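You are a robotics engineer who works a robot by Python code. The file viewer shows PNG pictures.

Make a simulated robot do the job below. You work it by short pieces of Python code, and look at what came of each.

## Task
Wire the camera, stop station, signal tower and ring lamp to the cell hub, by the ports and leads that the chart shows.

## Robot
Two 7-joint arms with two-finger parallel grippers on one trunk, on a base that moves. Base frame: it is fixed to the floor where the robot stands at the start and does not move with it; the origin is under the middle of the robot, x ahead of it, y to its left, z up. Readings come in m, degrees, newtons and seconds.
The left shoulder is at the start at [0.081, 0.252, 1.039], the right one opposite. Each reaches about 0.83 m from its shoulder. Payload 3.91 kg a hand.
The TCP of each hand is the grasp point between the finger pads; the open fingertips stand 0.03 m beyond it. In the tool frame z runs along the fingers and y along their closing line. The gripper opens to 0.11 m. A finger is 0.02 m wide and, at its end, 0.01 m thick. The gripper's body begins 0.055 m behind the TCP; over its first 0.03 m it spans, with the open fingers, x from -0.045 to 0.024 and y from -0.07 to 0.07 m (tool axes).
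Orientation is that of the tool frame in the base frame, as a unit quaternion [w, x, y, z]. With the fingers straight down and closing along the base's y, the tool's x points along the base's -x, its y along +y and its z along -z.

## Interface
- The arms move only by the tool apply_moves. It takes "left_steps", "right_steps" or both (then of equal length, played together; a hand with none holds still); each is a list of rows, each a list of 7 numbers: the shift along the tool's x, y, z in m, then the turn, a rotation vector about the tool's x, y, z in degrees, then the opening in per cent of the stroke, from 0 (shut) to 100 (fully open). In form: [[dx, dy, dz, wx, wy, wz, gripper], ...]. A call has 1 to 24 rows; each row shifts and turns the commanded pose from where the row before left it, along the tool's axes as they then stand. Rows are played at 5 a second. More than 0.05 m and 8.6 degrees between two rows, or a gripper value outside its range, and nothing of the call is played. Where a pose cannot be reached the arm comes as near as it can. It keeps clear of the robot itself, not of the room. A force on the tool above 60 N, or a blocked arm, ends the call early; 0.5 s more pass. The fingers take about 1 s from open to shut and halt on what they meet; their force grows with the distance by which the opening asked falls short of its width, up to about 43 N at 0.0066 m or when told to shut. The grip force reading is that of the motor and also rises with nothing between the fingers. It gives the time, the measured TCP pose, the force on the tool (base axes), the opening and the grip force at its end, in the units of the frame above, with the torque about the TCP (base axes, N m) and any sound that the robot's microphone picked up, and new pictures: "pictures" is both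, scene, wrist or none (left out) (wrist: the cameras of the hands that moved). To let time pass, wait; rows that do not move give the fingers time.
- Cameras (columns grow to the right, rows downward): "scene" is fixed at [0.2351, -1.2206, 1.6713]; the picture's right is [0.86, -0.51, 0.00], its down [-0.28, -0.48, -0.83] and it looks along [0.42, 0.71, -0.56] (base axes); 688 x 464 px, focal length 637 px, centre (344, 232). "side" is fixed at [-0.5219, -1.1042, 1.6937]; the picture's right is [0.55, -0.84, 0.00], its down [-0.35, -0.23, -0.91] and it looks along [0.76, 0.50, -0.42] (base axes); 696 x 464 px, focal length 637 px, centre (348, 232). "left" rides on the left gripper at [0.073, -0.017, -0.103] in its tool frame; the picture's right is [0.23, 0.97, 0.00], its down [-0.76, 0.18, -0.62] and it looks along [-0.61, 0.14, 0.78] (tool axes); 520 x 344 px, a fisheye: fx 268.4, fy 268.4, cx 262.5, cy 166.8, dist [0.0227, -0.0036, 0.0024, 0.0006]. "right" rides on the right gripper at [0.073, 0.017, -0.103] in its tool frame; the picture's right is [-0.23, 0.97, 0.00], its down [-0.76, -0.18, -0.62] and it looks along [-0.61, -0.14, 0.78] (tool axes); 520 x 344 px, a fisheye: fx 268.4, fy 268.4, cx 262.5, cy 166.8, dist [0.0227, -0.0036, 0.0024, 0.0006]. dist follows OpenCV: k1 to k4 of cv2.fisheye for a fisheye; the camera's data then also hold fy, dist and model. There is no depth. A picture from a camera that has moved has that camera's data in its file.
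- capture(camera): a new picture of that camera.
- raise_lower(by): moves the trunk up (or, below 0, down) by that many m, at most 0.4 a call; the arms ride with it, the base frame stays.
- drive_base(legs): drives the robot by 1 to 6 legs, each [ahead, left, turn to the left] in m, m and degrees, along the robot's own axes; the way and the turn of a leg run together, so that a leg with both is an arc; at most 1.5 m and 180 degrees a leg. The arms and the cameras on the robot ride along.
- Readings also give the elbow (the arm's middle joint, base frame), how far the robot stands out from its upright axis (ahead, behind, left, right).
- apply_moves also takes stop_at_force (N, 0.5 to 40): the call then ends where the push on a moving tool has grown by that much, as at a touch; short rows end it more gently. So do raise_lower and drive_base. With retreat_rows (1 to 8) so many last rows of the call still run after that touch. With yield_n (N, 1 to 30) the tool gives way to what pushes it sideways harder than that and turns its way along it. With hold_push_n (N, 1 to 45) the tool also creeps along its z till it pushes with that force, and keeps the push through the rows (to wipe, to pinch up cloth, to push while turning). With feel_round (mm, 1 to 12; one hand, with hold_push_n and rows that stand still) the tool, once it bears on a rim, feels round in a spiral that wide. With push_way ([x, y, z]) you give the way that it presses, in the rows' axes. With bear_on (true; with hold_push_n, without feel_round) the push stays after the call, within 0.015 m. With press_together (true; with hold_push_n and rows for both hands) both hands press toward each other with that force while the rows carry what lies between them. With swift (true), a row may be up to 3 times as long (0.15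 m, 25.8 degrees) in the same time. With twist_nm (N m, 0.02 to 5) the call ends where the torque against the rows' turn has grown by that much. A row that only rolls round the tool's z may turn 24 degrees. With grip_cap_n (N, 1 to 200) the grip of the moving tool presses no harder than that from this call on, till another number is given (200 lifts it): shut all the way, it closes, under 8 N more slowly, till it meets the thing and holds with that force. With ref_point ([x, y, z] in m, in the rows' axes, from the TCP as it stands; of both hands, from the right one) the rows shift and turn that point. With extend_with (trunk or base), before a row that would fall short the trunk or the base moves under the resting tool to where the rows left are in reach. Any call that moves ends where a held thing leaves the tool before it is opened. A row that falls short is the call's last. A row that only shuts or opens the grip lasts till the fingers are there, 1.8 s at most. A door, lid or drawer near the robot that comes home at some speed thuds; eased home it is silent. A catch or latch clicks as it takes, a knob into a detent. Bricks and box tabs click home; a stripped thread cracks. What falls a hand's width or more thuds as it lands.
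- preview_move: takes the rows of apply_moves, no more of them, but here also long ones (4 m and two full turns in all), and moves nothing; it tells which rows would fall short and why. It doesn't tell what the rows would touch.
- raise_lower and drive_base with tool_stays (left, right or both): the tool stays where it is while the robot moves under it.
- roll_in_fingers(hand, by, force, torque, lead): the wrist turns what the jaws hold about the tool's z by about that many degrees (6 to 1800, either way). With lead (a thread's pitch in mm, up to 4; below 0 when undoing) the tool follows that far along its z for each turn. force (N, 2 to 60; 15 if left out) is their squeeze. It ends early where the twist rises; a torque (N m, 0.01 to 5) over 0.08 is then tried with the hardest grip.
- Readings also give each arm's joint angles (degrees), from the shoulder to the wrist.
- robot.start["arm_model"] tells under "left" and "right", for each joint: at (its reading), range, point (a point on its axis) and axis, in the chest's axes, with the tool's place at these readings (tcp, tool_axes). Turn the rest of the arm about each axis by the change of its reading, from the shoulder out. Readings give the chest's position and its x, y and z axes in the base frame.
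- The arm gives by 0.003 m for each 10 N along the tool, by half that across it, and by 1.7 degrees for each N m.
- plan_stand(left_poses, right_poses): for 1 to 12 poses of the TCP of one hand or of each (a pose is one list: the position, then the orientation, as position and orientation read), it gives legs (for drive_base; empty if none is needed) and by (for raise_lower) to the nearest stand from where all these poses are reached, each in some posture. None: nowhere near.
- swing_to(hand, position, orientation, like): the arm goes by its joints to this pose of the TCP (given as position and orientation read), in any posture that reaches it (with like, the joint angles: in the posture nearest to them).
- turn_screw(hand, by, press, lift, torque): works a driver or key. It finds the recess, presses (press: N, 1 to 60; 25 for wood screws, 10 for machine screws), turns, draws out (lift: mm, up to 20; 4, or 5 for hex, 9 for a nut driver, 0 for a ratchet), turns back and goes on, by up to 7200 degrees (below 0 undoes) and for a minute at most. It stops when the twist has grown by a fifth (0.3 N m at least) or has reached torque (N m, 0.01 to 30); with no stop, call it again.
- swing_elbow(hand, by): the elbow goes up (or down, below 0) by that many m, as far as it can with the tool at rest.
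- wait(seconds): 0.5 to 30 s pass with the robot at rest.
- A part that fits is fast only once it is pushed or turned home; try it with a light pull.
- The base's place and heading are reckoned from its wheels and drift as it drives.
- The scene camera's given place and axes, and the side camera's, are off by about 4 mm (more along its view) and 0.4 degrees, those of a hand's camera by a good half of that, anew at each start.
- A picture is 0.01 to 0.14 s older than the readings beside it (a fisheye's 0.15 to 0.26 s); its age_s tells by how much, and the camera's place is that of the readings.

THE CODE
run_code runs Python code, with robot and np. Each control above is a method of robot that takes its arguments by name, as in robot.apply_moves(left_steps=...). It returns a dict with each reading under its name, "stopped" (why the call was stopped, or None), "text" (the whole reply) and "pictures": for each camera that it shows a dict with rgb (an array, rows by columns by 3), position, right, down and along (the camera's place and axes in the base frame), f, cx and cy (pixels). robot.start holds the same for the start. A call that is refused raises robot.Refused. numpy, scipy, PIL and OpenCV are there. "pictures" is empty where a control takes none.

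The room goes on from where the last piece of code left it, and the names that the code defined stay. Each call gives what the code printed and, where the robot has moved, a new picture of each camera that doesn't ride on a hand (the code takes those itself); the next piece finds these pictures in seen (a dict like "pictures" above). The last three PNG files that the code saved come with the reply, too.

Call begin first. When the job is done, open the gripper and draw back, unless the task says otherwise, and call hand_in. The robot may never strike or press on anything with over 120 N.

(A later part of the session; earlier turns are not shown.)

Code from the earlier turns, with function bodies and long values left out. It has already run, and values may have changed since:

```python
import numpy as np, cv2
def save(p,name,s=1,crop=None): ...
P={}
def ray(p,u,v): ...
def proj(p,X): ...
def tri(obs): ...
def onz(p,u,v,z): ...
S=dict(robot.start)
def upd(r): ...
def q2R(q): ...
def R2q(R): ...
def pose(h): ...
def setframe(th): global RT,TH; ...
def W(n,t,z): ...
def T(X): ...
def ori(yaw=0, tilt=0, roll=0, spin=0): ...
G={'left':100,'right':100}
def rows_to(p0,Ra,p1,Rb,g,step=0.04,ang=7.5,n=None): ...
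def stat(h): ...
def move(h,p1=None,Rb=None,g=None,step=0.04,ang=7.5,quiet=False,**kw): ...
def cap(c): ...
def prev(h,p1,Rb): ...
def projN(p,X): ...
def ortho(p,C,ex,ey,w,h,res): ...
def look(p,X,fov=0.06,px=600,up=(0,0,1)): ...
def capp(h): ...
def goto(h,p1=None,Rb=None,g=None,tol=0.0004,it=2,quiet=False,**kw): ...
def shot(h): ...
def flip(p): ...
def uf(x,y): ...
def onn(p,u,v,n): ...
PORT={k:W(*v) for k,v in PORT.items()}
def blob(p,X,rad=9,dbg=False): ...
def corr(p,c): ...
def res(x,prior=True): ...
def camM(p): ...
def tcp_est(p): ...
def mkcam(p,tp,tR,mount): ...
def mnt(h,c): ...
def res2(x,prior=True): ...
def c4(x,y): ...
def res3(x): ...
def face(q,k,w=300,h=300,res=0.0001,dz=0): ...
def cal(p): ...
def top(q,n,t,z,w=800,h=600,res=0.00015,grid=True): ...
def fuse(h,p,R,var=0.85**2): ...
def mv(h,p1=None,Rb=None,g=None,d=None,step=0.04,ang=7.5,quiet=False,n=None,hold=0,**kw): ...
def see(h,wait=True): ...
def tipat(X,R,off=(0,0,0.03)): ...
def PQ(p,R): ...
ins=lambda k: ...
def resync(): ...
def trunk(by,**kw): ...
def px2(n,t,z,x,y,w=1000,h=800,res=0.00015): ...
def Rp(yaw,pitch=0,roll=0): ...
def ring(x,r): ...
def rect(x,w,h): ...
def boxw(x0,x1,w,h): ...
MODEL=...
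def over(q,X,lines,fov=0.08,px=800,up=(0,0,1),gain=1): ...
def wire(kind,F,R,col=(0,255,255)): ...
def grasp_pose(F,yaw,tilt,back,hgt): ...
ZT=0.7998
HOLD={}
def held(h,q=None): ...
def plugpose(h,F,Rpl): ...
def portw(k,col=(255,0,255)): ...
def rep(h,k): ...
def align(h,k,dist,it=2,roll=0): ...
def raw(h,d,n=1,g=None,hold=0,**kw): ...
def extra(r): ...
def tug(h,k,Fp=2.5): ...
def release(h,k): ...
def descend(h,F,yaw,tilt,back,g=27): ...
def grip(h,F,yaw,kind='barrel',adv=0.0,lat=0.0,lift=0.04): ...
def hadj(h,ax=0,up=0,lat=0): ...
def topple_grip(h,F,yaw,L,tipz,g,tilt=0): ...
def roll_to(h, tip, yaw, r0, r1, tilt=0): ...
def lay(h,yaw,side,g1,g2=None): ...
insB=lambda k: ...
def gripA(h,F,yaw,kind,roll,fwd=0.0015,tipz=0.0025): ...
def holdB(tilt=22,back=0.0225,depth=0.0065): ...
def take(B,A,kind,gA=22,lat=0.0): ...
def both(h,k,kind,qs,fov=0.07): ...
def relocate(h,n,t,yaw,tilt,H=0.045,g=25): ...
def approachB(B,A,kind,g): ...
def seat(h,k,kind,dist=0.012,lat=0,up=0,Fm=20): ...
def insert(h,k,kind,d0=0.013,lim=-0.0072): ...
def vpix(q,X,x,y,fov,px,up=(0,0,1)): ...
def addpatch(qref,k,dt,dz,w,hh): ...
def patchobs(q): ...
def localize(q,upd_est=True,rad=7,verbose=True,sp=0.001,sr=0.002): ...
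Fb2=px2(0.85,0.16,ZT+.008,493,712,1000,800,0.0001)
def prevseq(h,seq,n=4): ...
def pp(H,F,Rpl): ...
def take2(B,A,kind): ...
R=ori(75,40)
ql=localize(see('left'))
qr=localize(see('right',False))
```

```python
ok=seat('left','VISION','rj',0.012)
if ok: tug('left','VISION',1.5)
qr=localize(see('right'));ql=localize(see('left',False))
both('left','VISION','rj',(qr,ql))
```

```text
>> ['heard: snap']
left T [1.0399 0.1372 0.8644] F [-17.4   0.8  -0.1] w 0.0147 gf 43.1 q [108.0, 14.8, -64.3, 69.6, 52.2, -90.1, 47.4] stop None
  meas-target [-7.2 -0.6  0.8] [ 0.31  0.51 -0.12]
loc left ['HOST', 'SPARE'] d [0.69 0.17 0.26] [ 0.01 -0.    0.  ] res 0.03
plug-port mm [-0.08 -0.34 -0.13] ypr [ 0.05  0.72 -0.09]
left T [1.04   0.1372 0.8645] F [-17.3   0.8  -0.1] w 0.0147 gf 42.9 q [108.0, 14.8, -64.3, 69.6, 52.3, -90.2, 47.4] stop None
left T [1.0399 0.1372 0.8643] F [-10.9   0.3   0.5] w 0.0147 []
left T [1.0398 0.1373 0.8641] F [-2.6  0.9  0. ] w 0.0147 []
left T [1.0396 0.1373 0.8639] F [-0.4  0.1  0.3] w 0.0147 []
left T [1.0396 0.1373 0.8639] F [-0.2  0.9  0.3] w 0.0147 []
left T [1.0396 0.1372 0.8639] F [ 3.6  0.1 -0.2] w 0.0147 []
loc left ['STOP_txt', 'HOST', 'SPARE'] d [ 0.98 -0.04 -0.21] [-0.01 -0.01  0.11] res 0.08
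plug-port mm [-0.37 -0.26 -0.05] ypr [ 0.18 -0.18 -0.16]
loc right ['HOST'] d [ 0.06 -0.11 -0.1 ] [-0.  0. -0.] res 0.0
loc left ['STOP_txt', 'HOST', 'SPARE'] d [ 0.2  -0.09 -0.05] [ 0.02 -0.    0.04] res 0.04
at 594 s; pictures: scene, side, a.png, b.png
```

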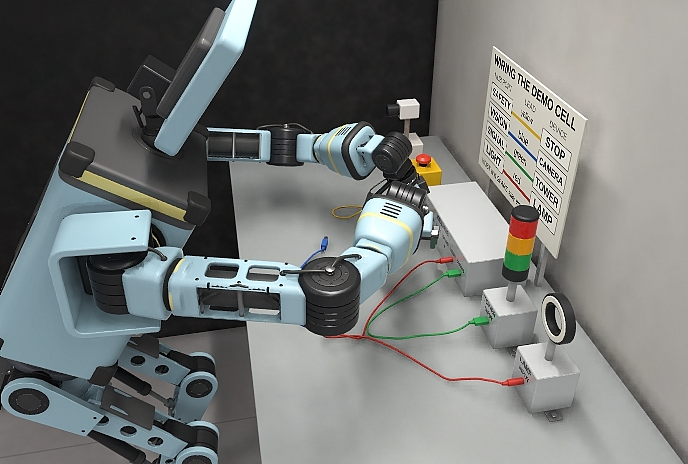

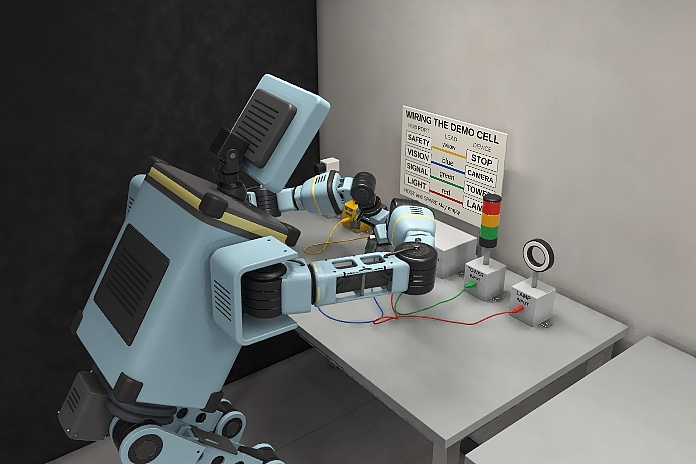

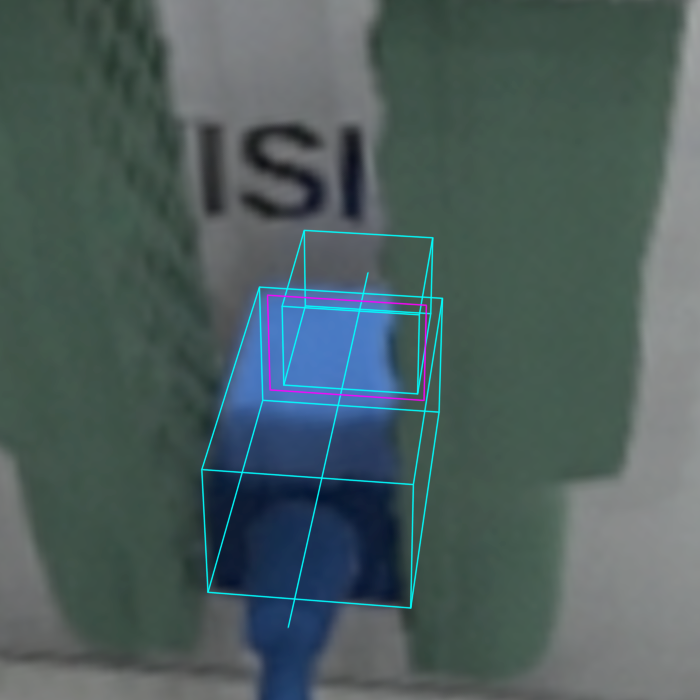

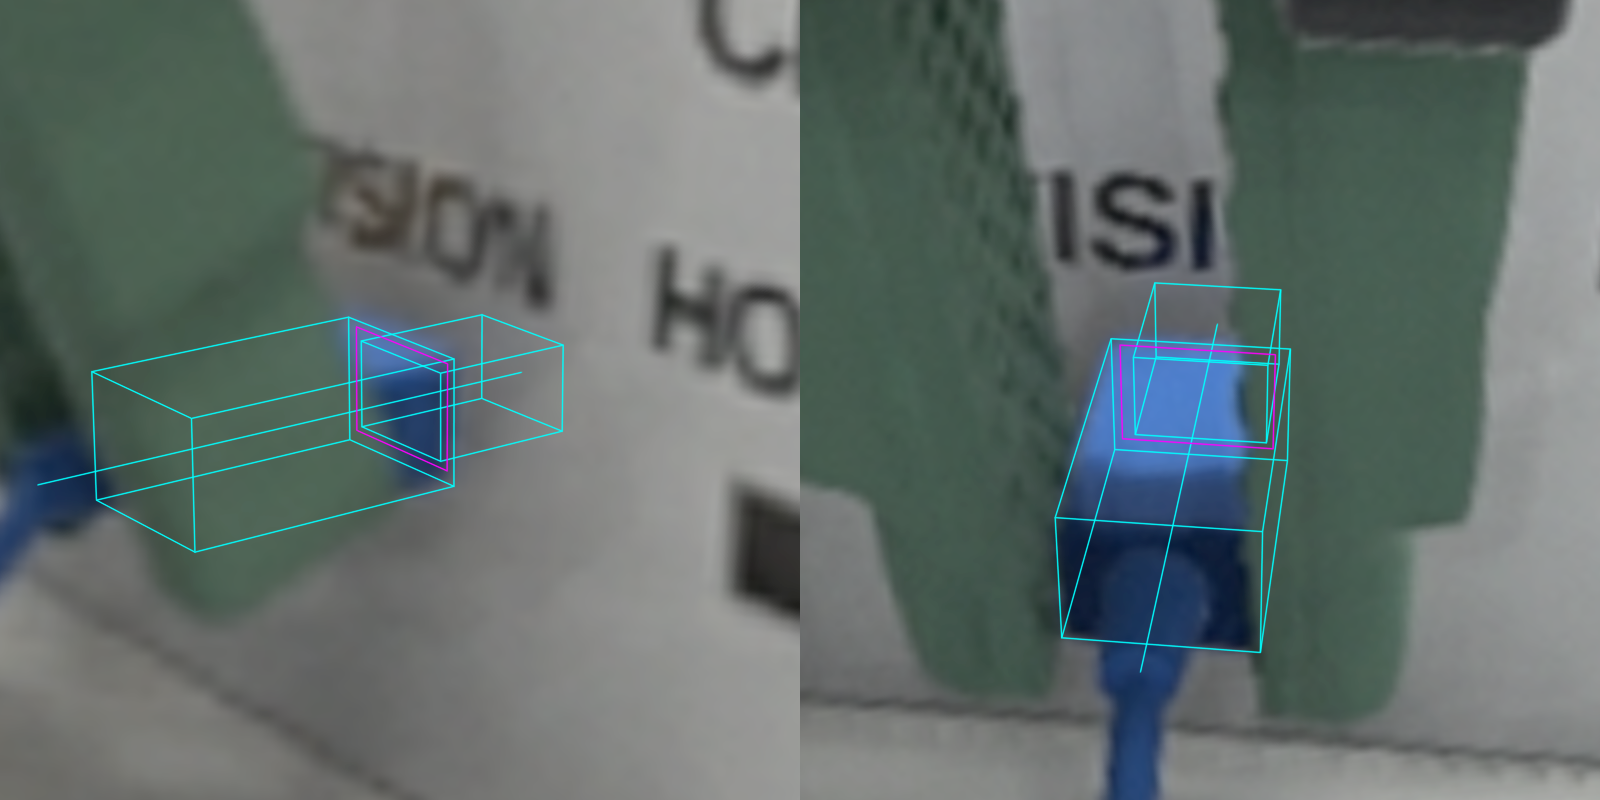

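```python
release('left','VISION')
mv('left',W(0.96,0.2,0.95),ori(0,22),quiet=True)
mv('left',W(0.88,0.44,0.98),ori(-20,20),quiet=True,g=28)
mv('right',W(0.90,0.05,0.94),ori(70,10),quiet=True,g=40)
yb=70.5;R=ori(yb,0)
prev('right',tipat(Fb2+[0,0,-0.005],R),R)
mv('right',tipat(Fb2+[0,0,0.03],R),R)
q=see('right');print(T(S['right_elbow']))
save(np.hstack([top(q,*T(Fb2)[:2],ZT+0.0155,800,800,0.0001),over(q,Fb2,wire('rj',Fb2,Rp(yb,0,90)),0.08,800,gain=1.3)]),'a.png')
save(flip(q),'b.png',2)
```

```text
left T [1.0396 0.1373 0.8641] F [-0.6 -0.4 -0.5] w 0.0147 []
left T [1.0395 0.1368 0.8647] F [0.  0.  0.1] w 0.0327 []
every row is in reach
right T [0.8164 0.1604 0.8664] F [-0.   0.6  0.6] w 0.0436 gf 0.0 q [130.7, -8.0, -96.9, 77.2, 98.9, -83.9, 13.2] stop None
  meas-target [-2.4 -0.3 -1.4] [ 0.15 -0.05 -0.16]
[ 0.7529 -0.1402  1.0843]
at 604 s; pictures: scene, side, a.png, b.png
```

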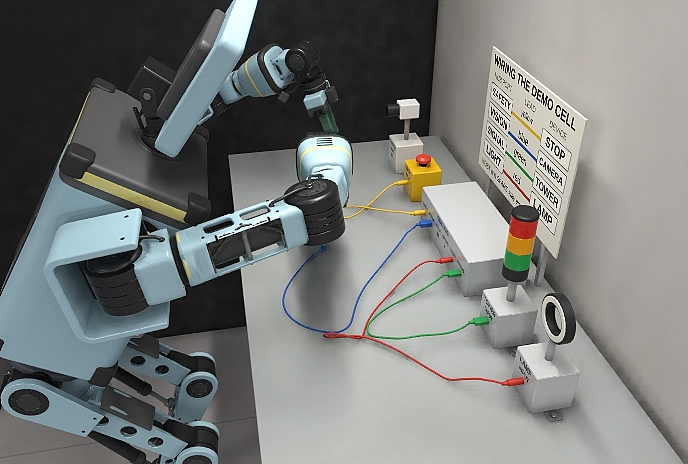

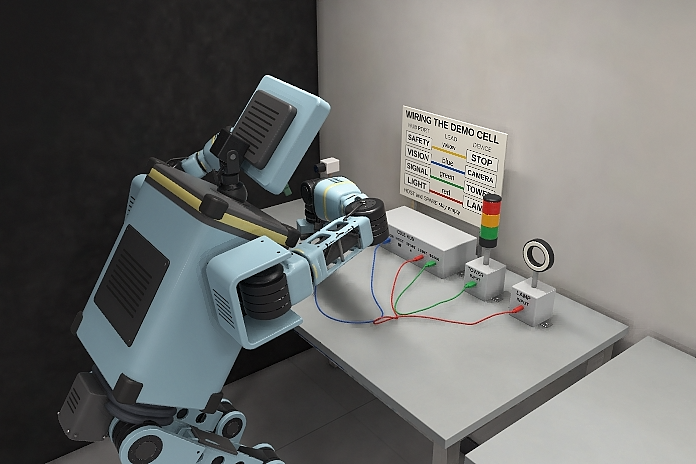

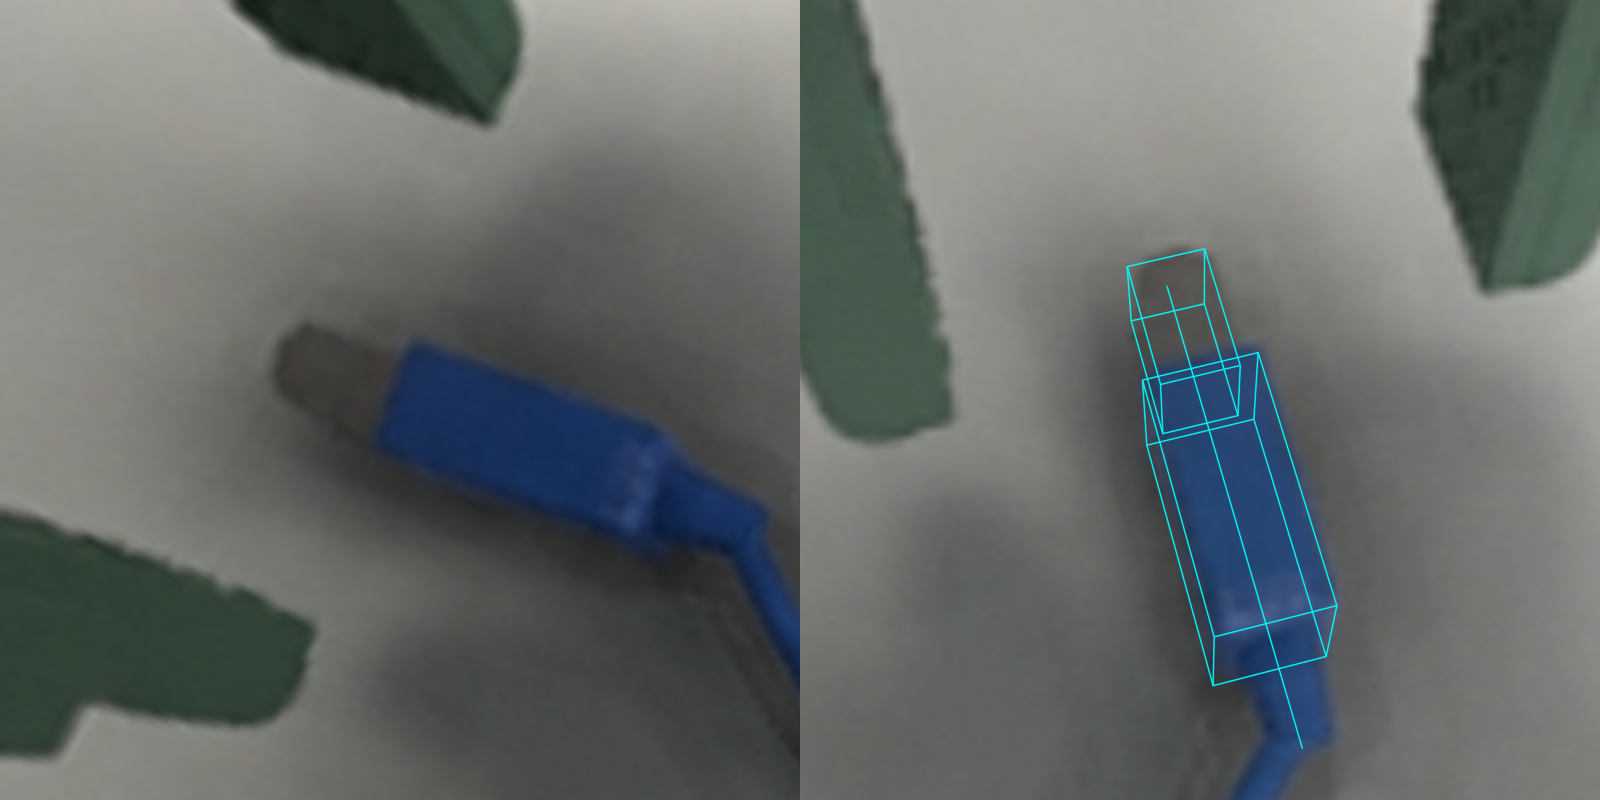

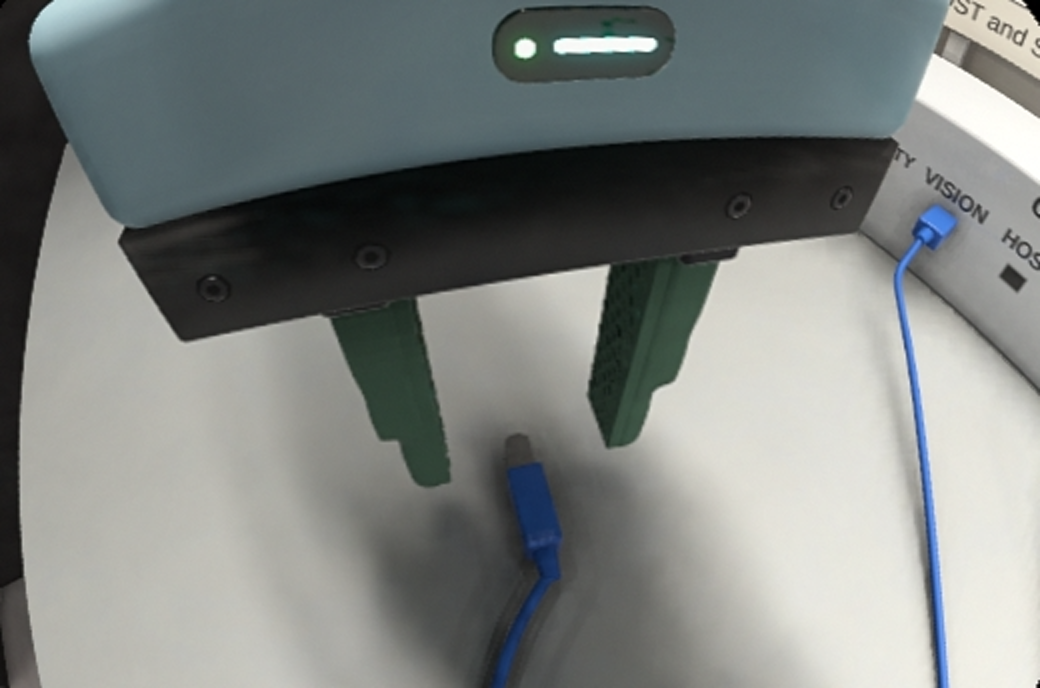

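```python
Fb2=px2(*T(Fb2)[:2],ZT+.0078,395,394,800,800,0.0001);yb=70.5
G['right']=27
gripA('right',Fb2,yb,'rj',90)
mv('right',*plugpose('right',W(0.87,0.14,0.93),Rp(20,0,90)),step=0.015,ang=6,quiet=True)
mv('right',*plugpose('right',W(0.90,0.08,0.95),Rp(-40,0,90)),step=0.015,ang=6,quiet=True)
mv('right',*plugpose('right',W(0.91,-0.01,0.945),Rp(-90,0,90)),step=0.015,ang=6)
r=mv('right',*plugpose('right',W(0.91,-0.015,0.93),Rp(-90,0,62)),step=0.015,ang=6)
q=see('right')
HOLD['left']=holdB()
Fh,Rh=held('right');pb=plugpose('left',Fh,Rh)
prevseq('left',[(W(0.88,0.20,0.98),ori(-80,22,20)),(pb[0]-pb[1][:,2]*0.06,pb[1]),pb])
save(flip(q),'b.png',2)
```

```text
[0.0023 0.     0.0248]
right T [0.8204 0.1629 0.8725] F [-0.1 -0.7 -0.1] w 0.0106 gf 43.1 q [133.5, -8.8, -97.3, 75.6, 101.6, -84.2, 12.0] stop None
  meas-target [-0.3 -0.3  0.1] [-0.04  0.04 -0.18]
right T [ 0.91   -0.0142  0.9703] F [-0.1  0.2 -1. ] w 0.0108 gf 43.2 q [147.8, 13.4, -106.6, 78.4, 115.7, -85.4, 149.7] stop None
  meas-target [ 0.  -1.9  0.5] [0.03 0.16 0.04]
right T [ 0.9222 -0.0154  0.9514] F [ 0.2 -0.3 -0.2] w 0.0108 gf 43.3 q [136.2, 0.6, -104.5, 42.5, 127.8, -111.2, 132.8] stop None
  meas-target [ 0.5  1.9 -0.5] [-0.14  0.06  0.25]
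left every row is in reach
at 620 s; pictures: scene, side, a.png, b.png
```

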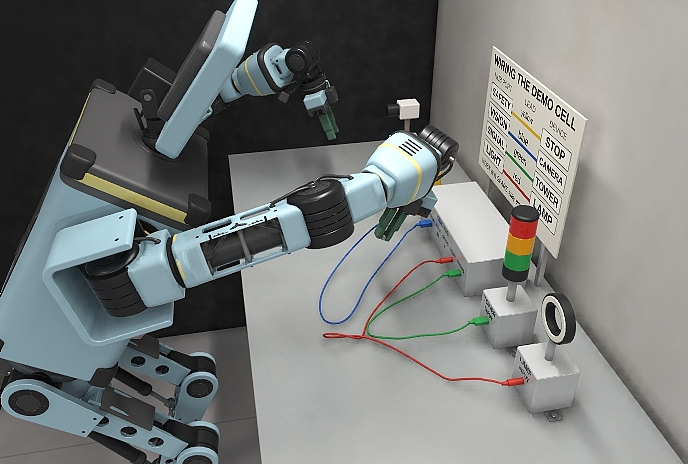

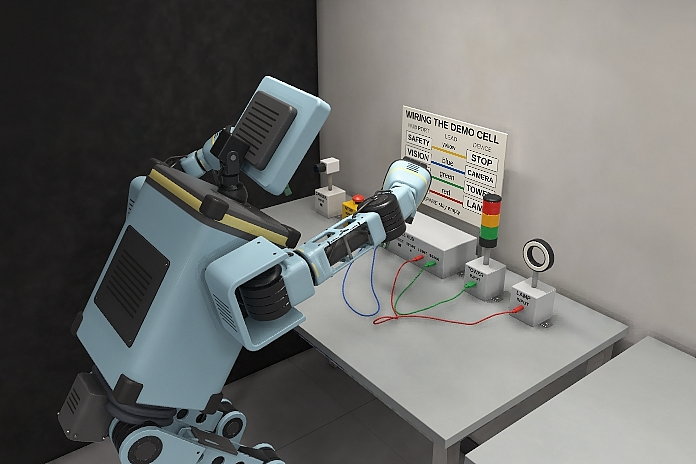

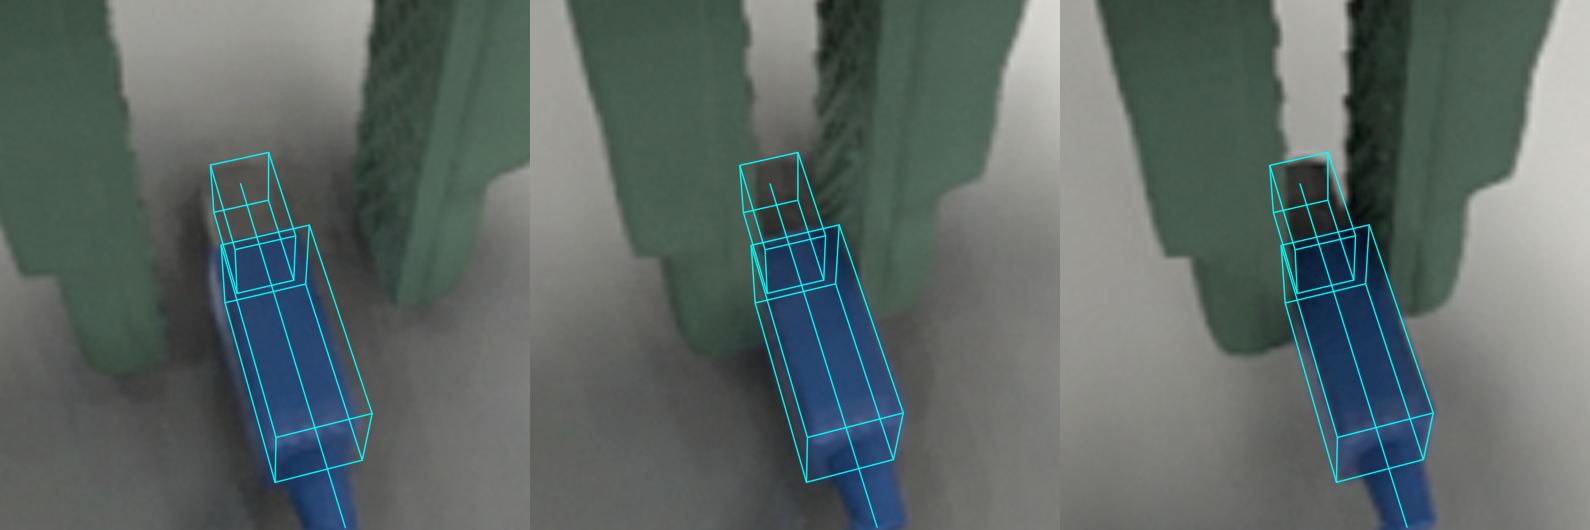

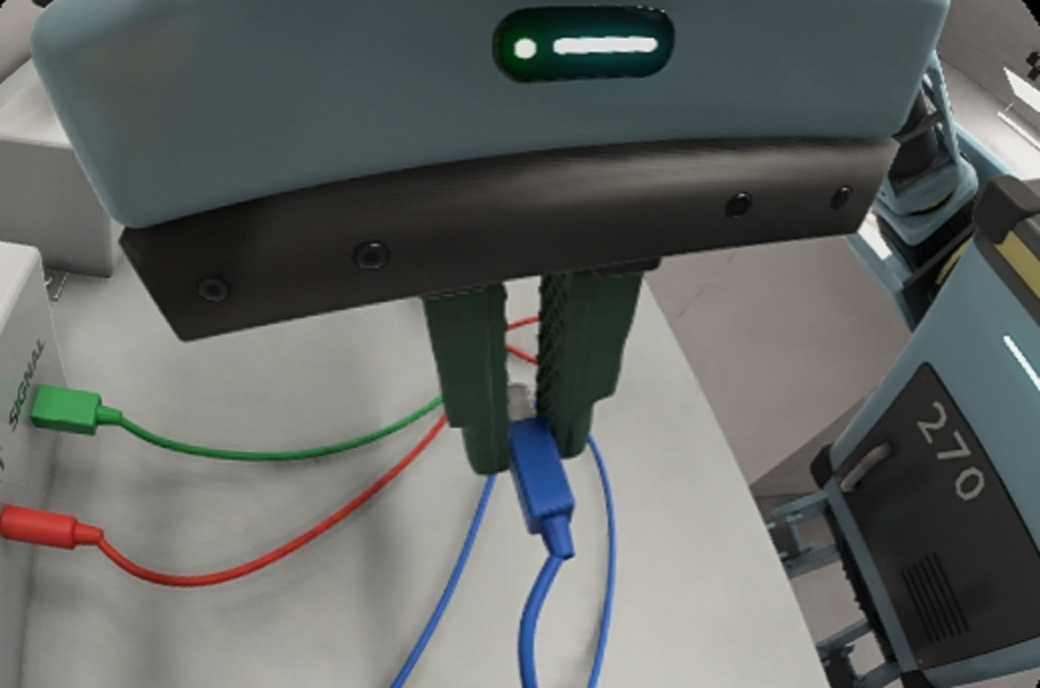

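```python
mv('left',W(0.88,0.20,0.98),ori(-80,22,20),g=28,step=0.025);print(T(S['left_elbow']))
r=mv('left',pb[0]-pb[1][:,2]*0.06,pb[1],step=0.02,ang=6,stop_at_force=6);print(T(S['left_elbow']))
see('left');see('right',False)
Fh,Rh=held('right');pb=plugpose('left',Fh,Rh)
r=mv('left',pb[0]-pb[1][:,2]*0.03,pb[1],step=0.01,stop_at_force=3);print(T(S['left_elbow']))
qa=see('right');qb=see('left',False)
save(np.hstack([over(x,held('right')[0]-Rh[:,0]*0.012,wire('rj',*held('right')),0.08,800,gain=1.3,up=Rh[:,2] if x is qb else (0,0,1)) for x in(qa,qb)]),'b.png')
```

```text
left T [0.8808 0.1991 0.9802] F [-0.4  0.3  0.6] w 0.0307 gf 0.2 q [111.8, 44.8, -55.8, 116.4, 79.6, -91.2, -16.9] stop None
  meas-target [ 0.8 -0.9  0.2] [ 0.28  0.12 -0.24]
[0.6901 0.5068 1.0028]
left T [0.8429 0.0397 0.9692] F [-1.2  0.7 -0.5] w 0.0307 gf 0.1 q [111.0, 25.5, -76.3, 133.3, 24.1, -89.3, -4.3] stop None
  meas-target [1.1 0.7 2.7] [ 0.07 -0.11  0.05]
[0.7441 0.4071 0.9816]
left T [0.8661 0.0284 0.9544] F [-0.6 -0.2  0.2] w 0.0307 gf 0.0 q [109.6, 24.2, -77.6, 127.7, 21.8, -84.7, -5.8] stop None
  meas-target [-0.4  0.5  0.7] [ 0.09 -0.09  0.03]
[0.7433 0.3994 0.9706]
at 633 s; pictures: scene, side, b.png
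```

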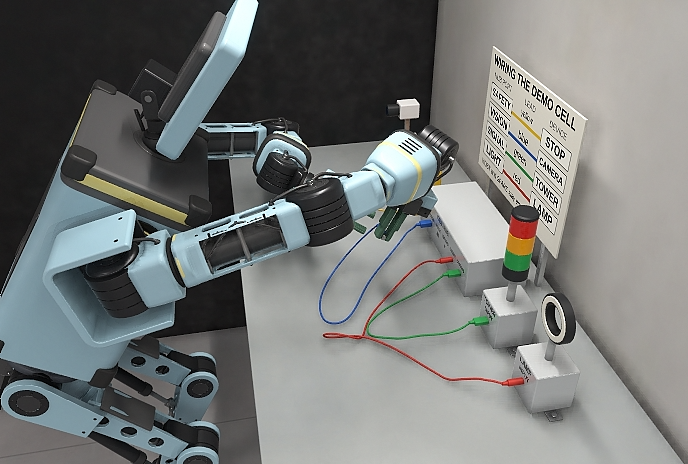

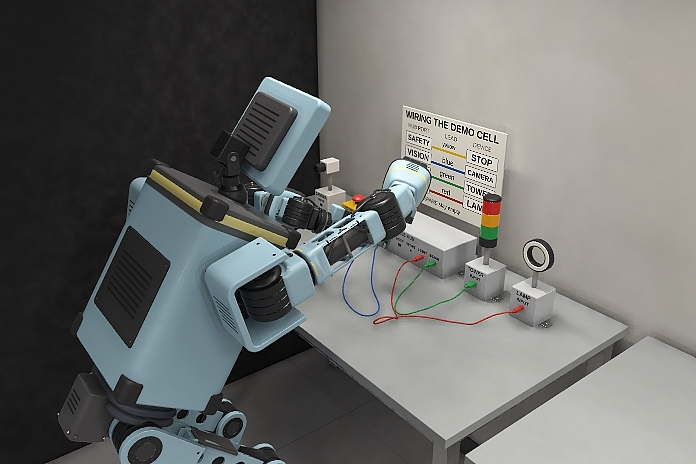

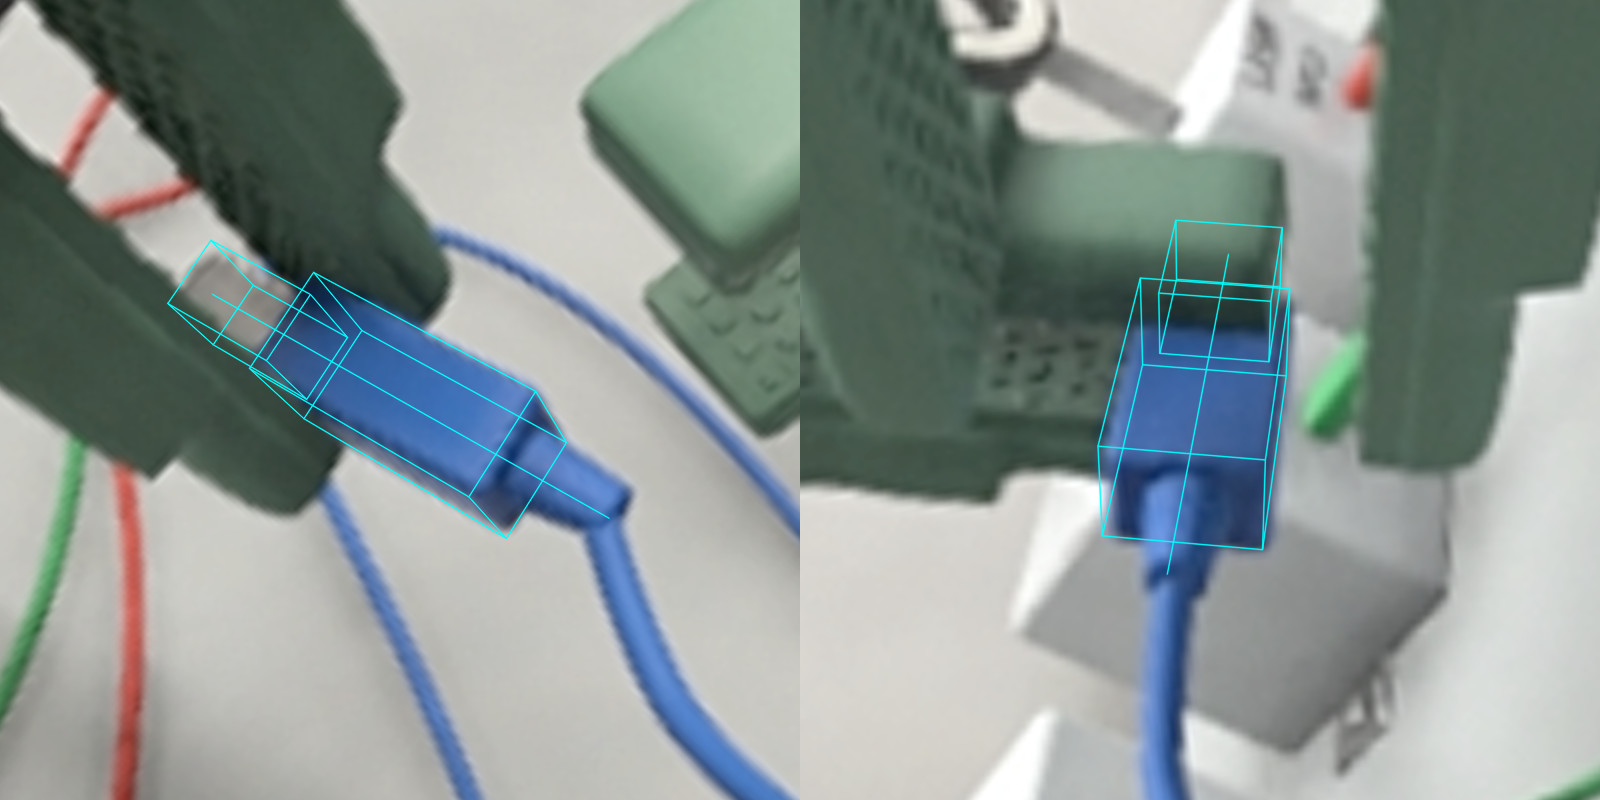

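```python
hadj('right',0,0,-0.0005)
Fh,Rh=held('right');pB,RB=plugpose('left',Fh,Rh)
r=mv('left',pB,RB,step=0.004,stop_at_force=3)
assert not r['stopped']
see('left')
take2('left','right','rj')
mv('right',W(0.92,-0.16,0.97),ori(-50,0,-10),g=60,quiet=True)
mv('right',W(0.90,-0.2,0.97),ori(10,20),g=100,quiet=True)
mv('left',*plugpose('left',W(0.93,0.08,0.93),Rp(-45,0,25)),step=0.015,ang=6)
mv('left',*plugpose('left',W(0.99,0.15,0.90),Rp(0)),step=0.015,ang=6)
print(T(S['left_elbow']))
mv('right',W(0.95,-0.06,0.94),ori(60,35),quiet=True)
mv('right',W(0.965,0.03,0.915),ori(75,40))
ql=localize(see('left'));qr=localize(see('right',False))
both('left','CAM','rj',(qr,ql))
```

```text
left T [0.8923 0.0163 0.9409] F [ 0.4 -0.1  0.7] w 0.0307 gf 0.0 q [108.5, 22.9, -78.4, 122.0, 20.2, -80.3, -7.1] stop None
  meas-target [ 1.4 -0.4  0.5] [ 0.1  -0.07  0.01]
left T [0.8922 0.0165 0.9409] F [0.4 0.1 0.6] w 0.0148 gf 43.0 q [108.4, 22.9, -78.4, 122.0, 20.2, -80.3, -7.1] stop None
  meas-target [ 1.  -0.3  0.6] [-0.03  0.    0.02]
right T [ 0.9207 -0.0169  0.952 ] F [-0.6 -1.5  0.9] w 0.0107 gf 42.9 q [137.6, 0.4, -107.3, 42.7, 130.4, -110.3, 132.2] stop None
left T [0.8922 0.0164 0.9409] F [0.2 0.4 0.2] w 0.0148 gf 43.6 q [108.4, 22.9, -78.4, 122.0, 20.2, -80.3, -7.1] stop None
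right T [ 0.9225 -0.0516  0.952 ] F [ 0.1  0.3 -0.5] w 0.0287 gf 0.2 q [138.1, 6.4, -106.9, 48.9, 129.1, -109.7, 132.0] stop None
  meas-target [ 0.5  0.3 -0.5] [-0.08 -0.03  0.12]
left T [0.9015 0.0946 0.9507] F [-0.3 -0.2 -0.1] w 0.0148 gf 42.7 q [114.5, 20.6, -68.2, 108.9, 54.0, -106.2, 26.3] stop None
  meas-target [ 0.2 -1.   1. ] [0.29 0.34 0.02]
left T [0.9577 0.1496 0.9219] F [-0.1  0.1 -0.6] w 0.0148 gf 43.1 q [112.0, 25.1, -65.0, 95.5, 60.3, -100.9, 61.5] stop None
  meas-target [-1.  -0.4  0.1] [-0.22 -0.29 -0.02]
[0.7453 0.4032 0.996 ]
right T [0.9643 0.0316 0.9156] F [-0.2 -0.9 -0.5] w 0.1098 gf 0.1 q [122.3, 24.8, -87.3, 82.6, 103.3, -54.4, -22.2] stop None
  meas-target [-0.7  1.6  0.6] [ 0.29 -0.12 -0.06]
loc left ['HOST', 'SPARE'] d [-0.79  0.73 -0.36] [-0.    0.02  0.  ] res 0.08
loc right ['HOST', 'SPARE'] d [-0.07  1.07 -0.26] [-0.    0.01 -0.  ] res 0.08
at 653 s; pictures: scene, side, b.png
```

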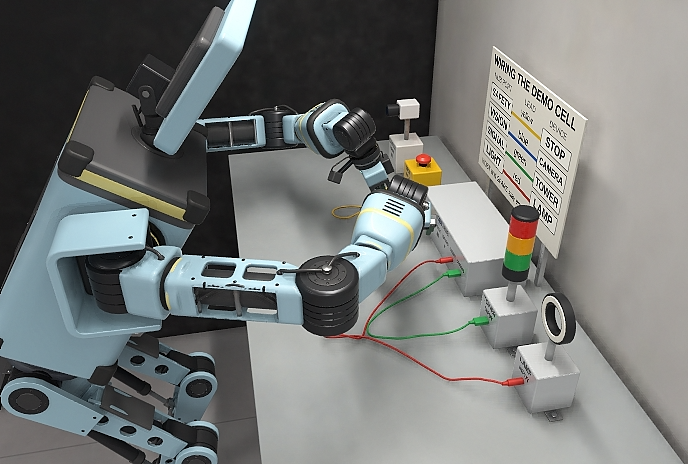

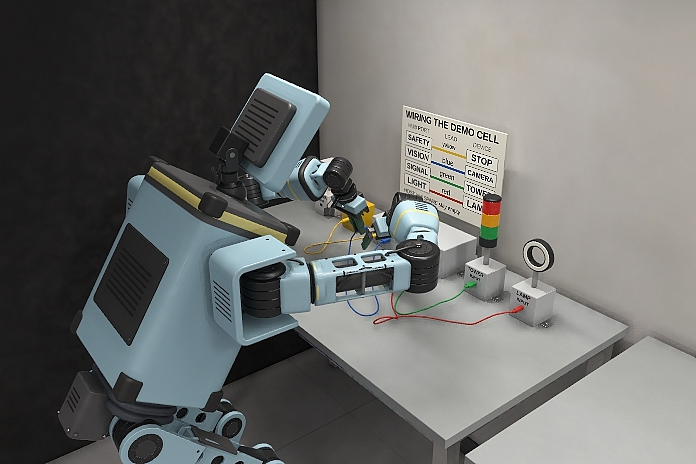

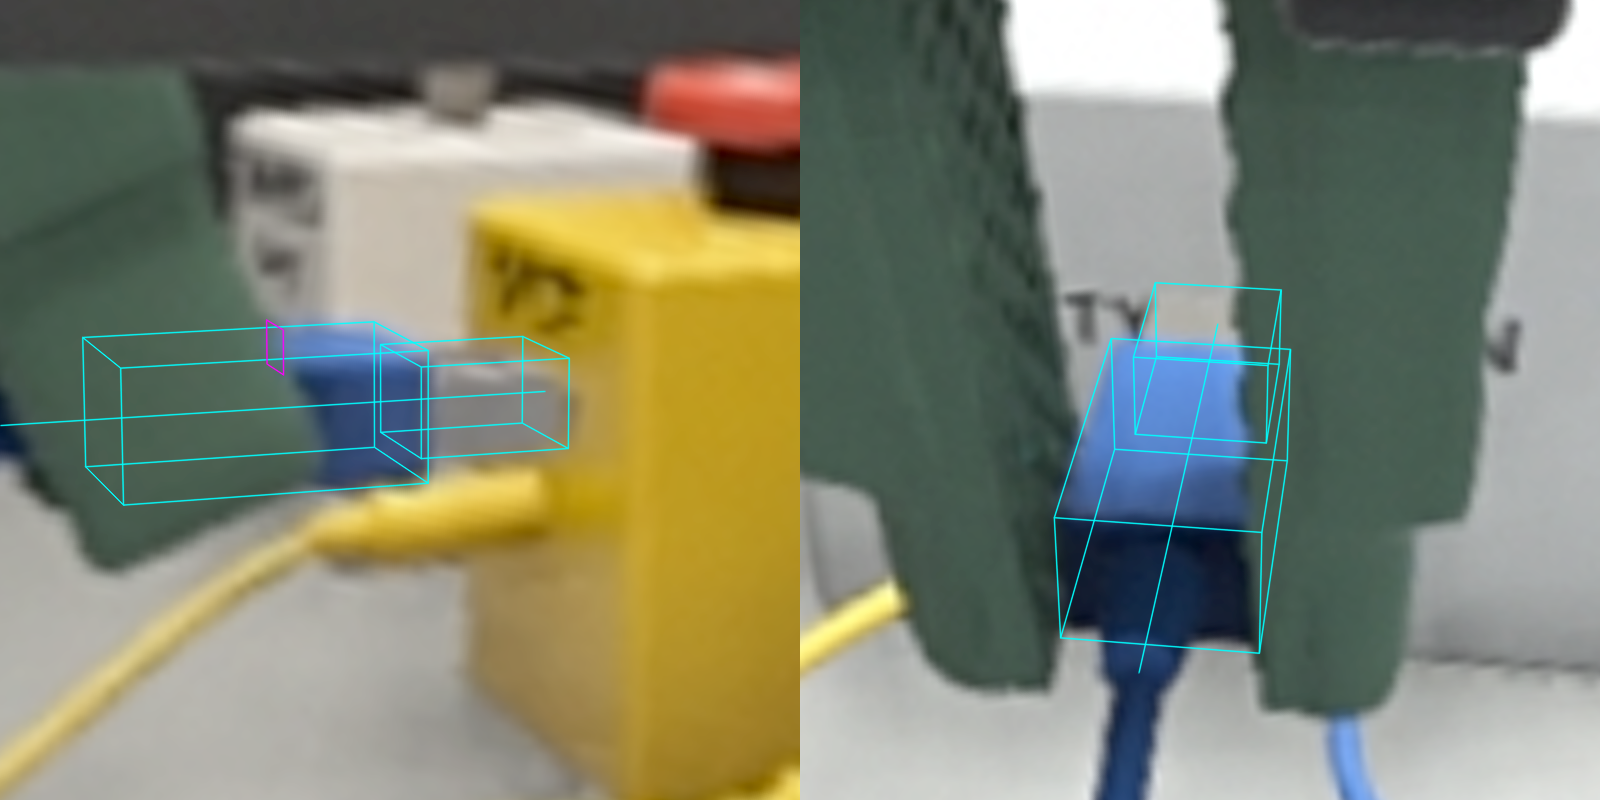

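```python
hadj('left',0.001,-0.0005)
X,e=tri([(P['scene'],387,110),(P['side'],316,168)]);print('lens',T(X),e)
X,e=tri([(P['scene'],423,158),(P['side'],358,198)]);print('button',T(X),e)
mv('right',W(0.88,-0.25,0.98),ori(10,20),quiet=True)
mv('left',*plugpose('left',W(0.90,0.30,0.97),Rp(10)),step=0.02,stop_at_force=5)
mv('left',*plugpose('left',W(0.93,0.50,0.93),Rp(0)),step=0.02,stop_at_force=5)
mv('left',*plugpose('left',PORT['CAM']+W(-0.05,0,0),Rp(0)),step=0.015,stop_at_force=5)
q=localize(see('left'));rep('left','CAM')
save(flip(q),'a.png',2)
save(cap('scene'),'b.png',5,(320,80,460,220))
```

```text
lens [1.07   0.5278 0.9671] [array([-0.3, -1.6]), array([0.3, 1.2])]
button [1.1289 0.3658 0.8924] [array([-0.3, -1.2]), array([0.3, 0.9])]
left T [0.8682 0.2946 0.9912] F [-0.1 -0.3 -0.4] w 0.0148 gf 43.2 q [123.2, 52.3, -67.4, 117.6, 78.6, -104.1, 71.6] stop None
  meas-target [ 0.   0.2 -1.1] [-0.03 -0.08  0.12]
left T [0.8962 0.4987 0.9515] F [-1.1 -0.3  0.8] w 0.0148 gf 42.9 q [114.9, 75.5, -66.0, 102.1, 81.3, -86.5, 25.9] stop None
  meas-target [-1.5 -1.3 -0.8] [ 0.39 -0.05  0.08]
left T [0.9878 0.5003 0.8646] F [ 0.4 -0.4 -0.2] w 0.0148 gf 43.5 q [109.6, 61.8, -70.5, 81.1, 75.6, -75.5, 19.1] stop None
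  meas-target [-2.7 -2.   1.4] [-0.26  0.18 -0.06]
loc left ['STOP_txt'] d [-0.74 -1.27  0.57] [-0.02 -0.01 -0.04] res 0.02
plug-port mm [-52.14  -2.25   0.9 ] ypr [-0.06  0.06 -0.15]
at 678 s; pictures: scene, side, a.png, b.png
```

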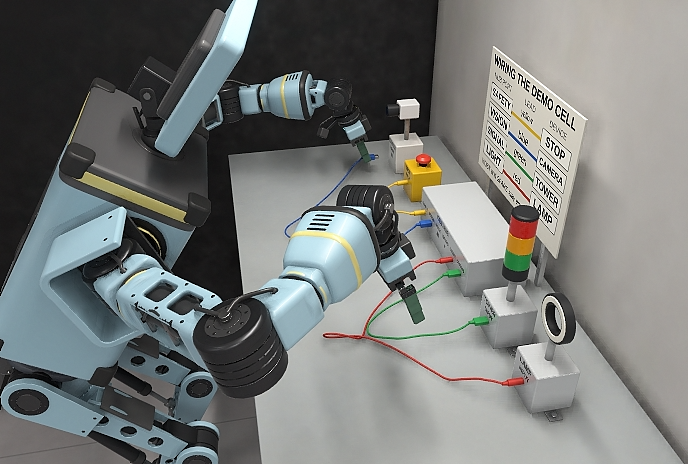

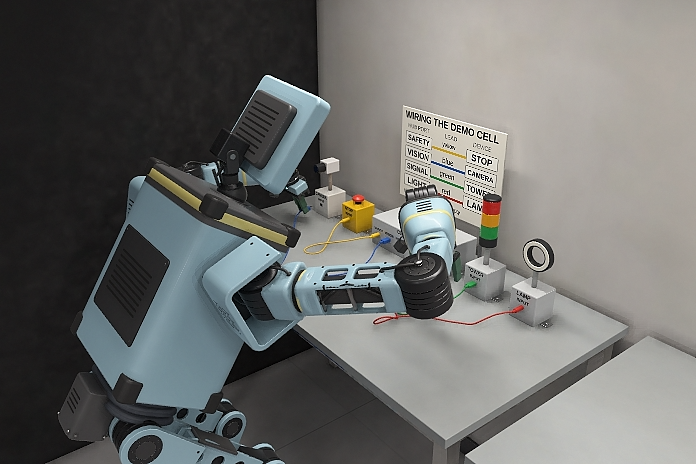

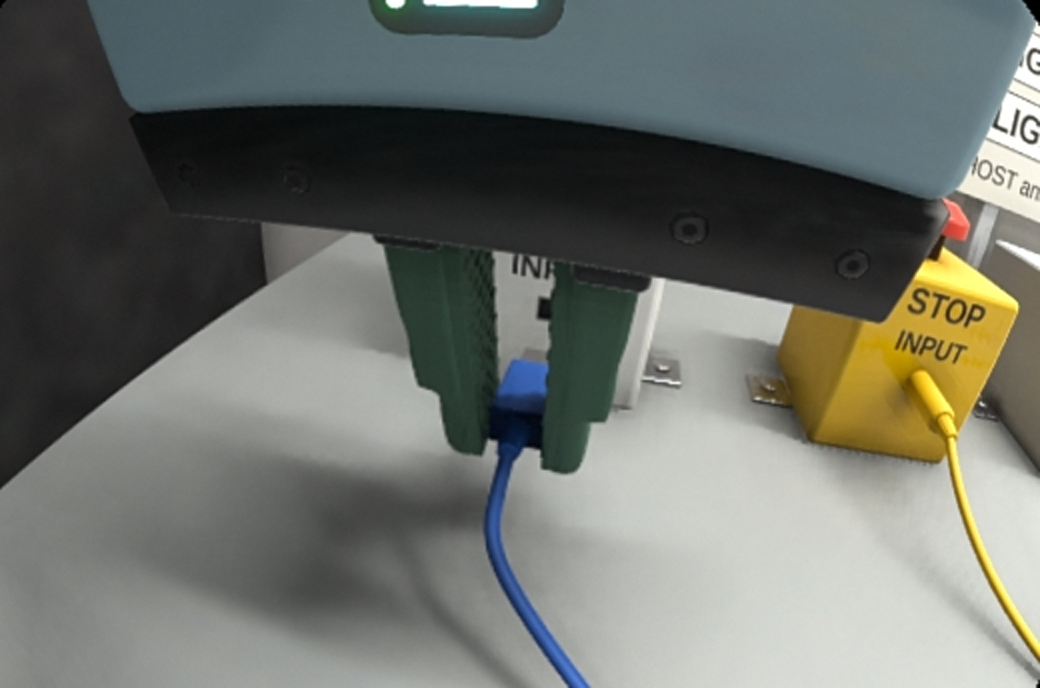

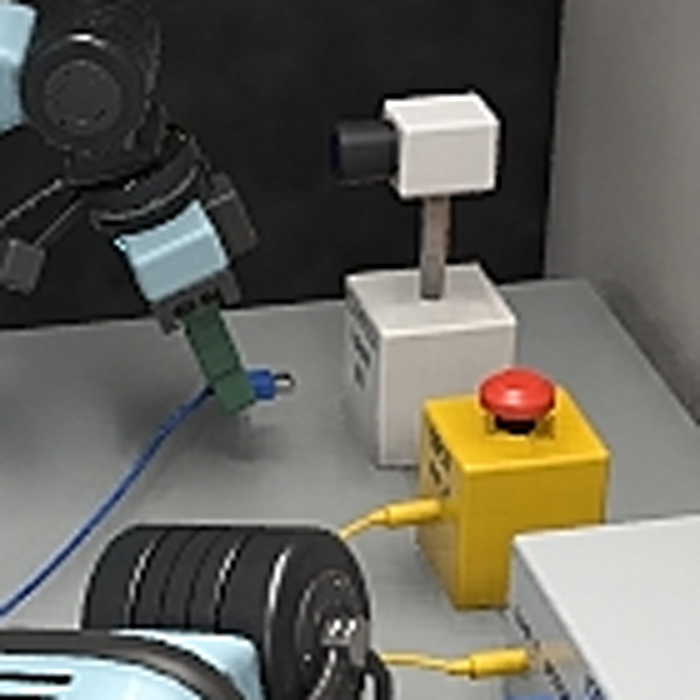

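```python
mv('left',*plugpose('left',PORT['CAM']+W(-0.028,0,0),Rp(0)),step=0.008,stop_at_force=4,quiet=True)
localize(see('left'))
q=align('left','CAM',0.018,3)
im1=over(q,held('left')[0],wire('rj',*held('left'))+portw('CAM'),0.06,700,gain=1.3)
r=mv('left',d=(0.02,0,0),step=0.001,stop_at_force=8,quiet=True)
q=localize(see('left'));rep('left','CAM');stat('left')
save(np.hstack([im1,over(q,held('left')[0],wire('rj',*held('left'))+portw('CAM'),0.06,700,gain=1.3)]),'a.png')
save(cap('scene'),'b.png',5,(320,80,460,220))
```

```text
loc left ['STOP_txt', 'CAM_txt'] d [ 0.75  0.1  -1.09] [ 0.16  0.03 -0.01] res 0.05
loc left ['STOP_txt', 'CAM_txt'] d [-0.33 -0.18  0.12] [ 0.14  0.01 -0.06] res 0.05
plug-port mm [-18.44  -0.06   0.15] ypr [-0.08  0.06  0.18]
  >> ["stopped in row 16 (left hand): the force on the tool changed by as much as was asked; the commanded pose now lies on the row's line, as far along as the tool got"]
loc left ['STOP_txt', 'CAM_txt'] d [-0.28 -0.93 -0.19] [-0.03  0.   -0.  ] res 0.02
plug-port mm [-5.7   0.25  0.18] ypr [-0.18  0.29 -0.34]
left T [1.0356 0.5038 0.8649] F [-0.1 -2.2  0.9] w 0.0148 gf 42.7 q [111.4, 52.7, -69.6, 65.6, 74.8, -75.6, 12.0] stop None
at 685 s; pictures: scene, side, a.png, b.png
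```

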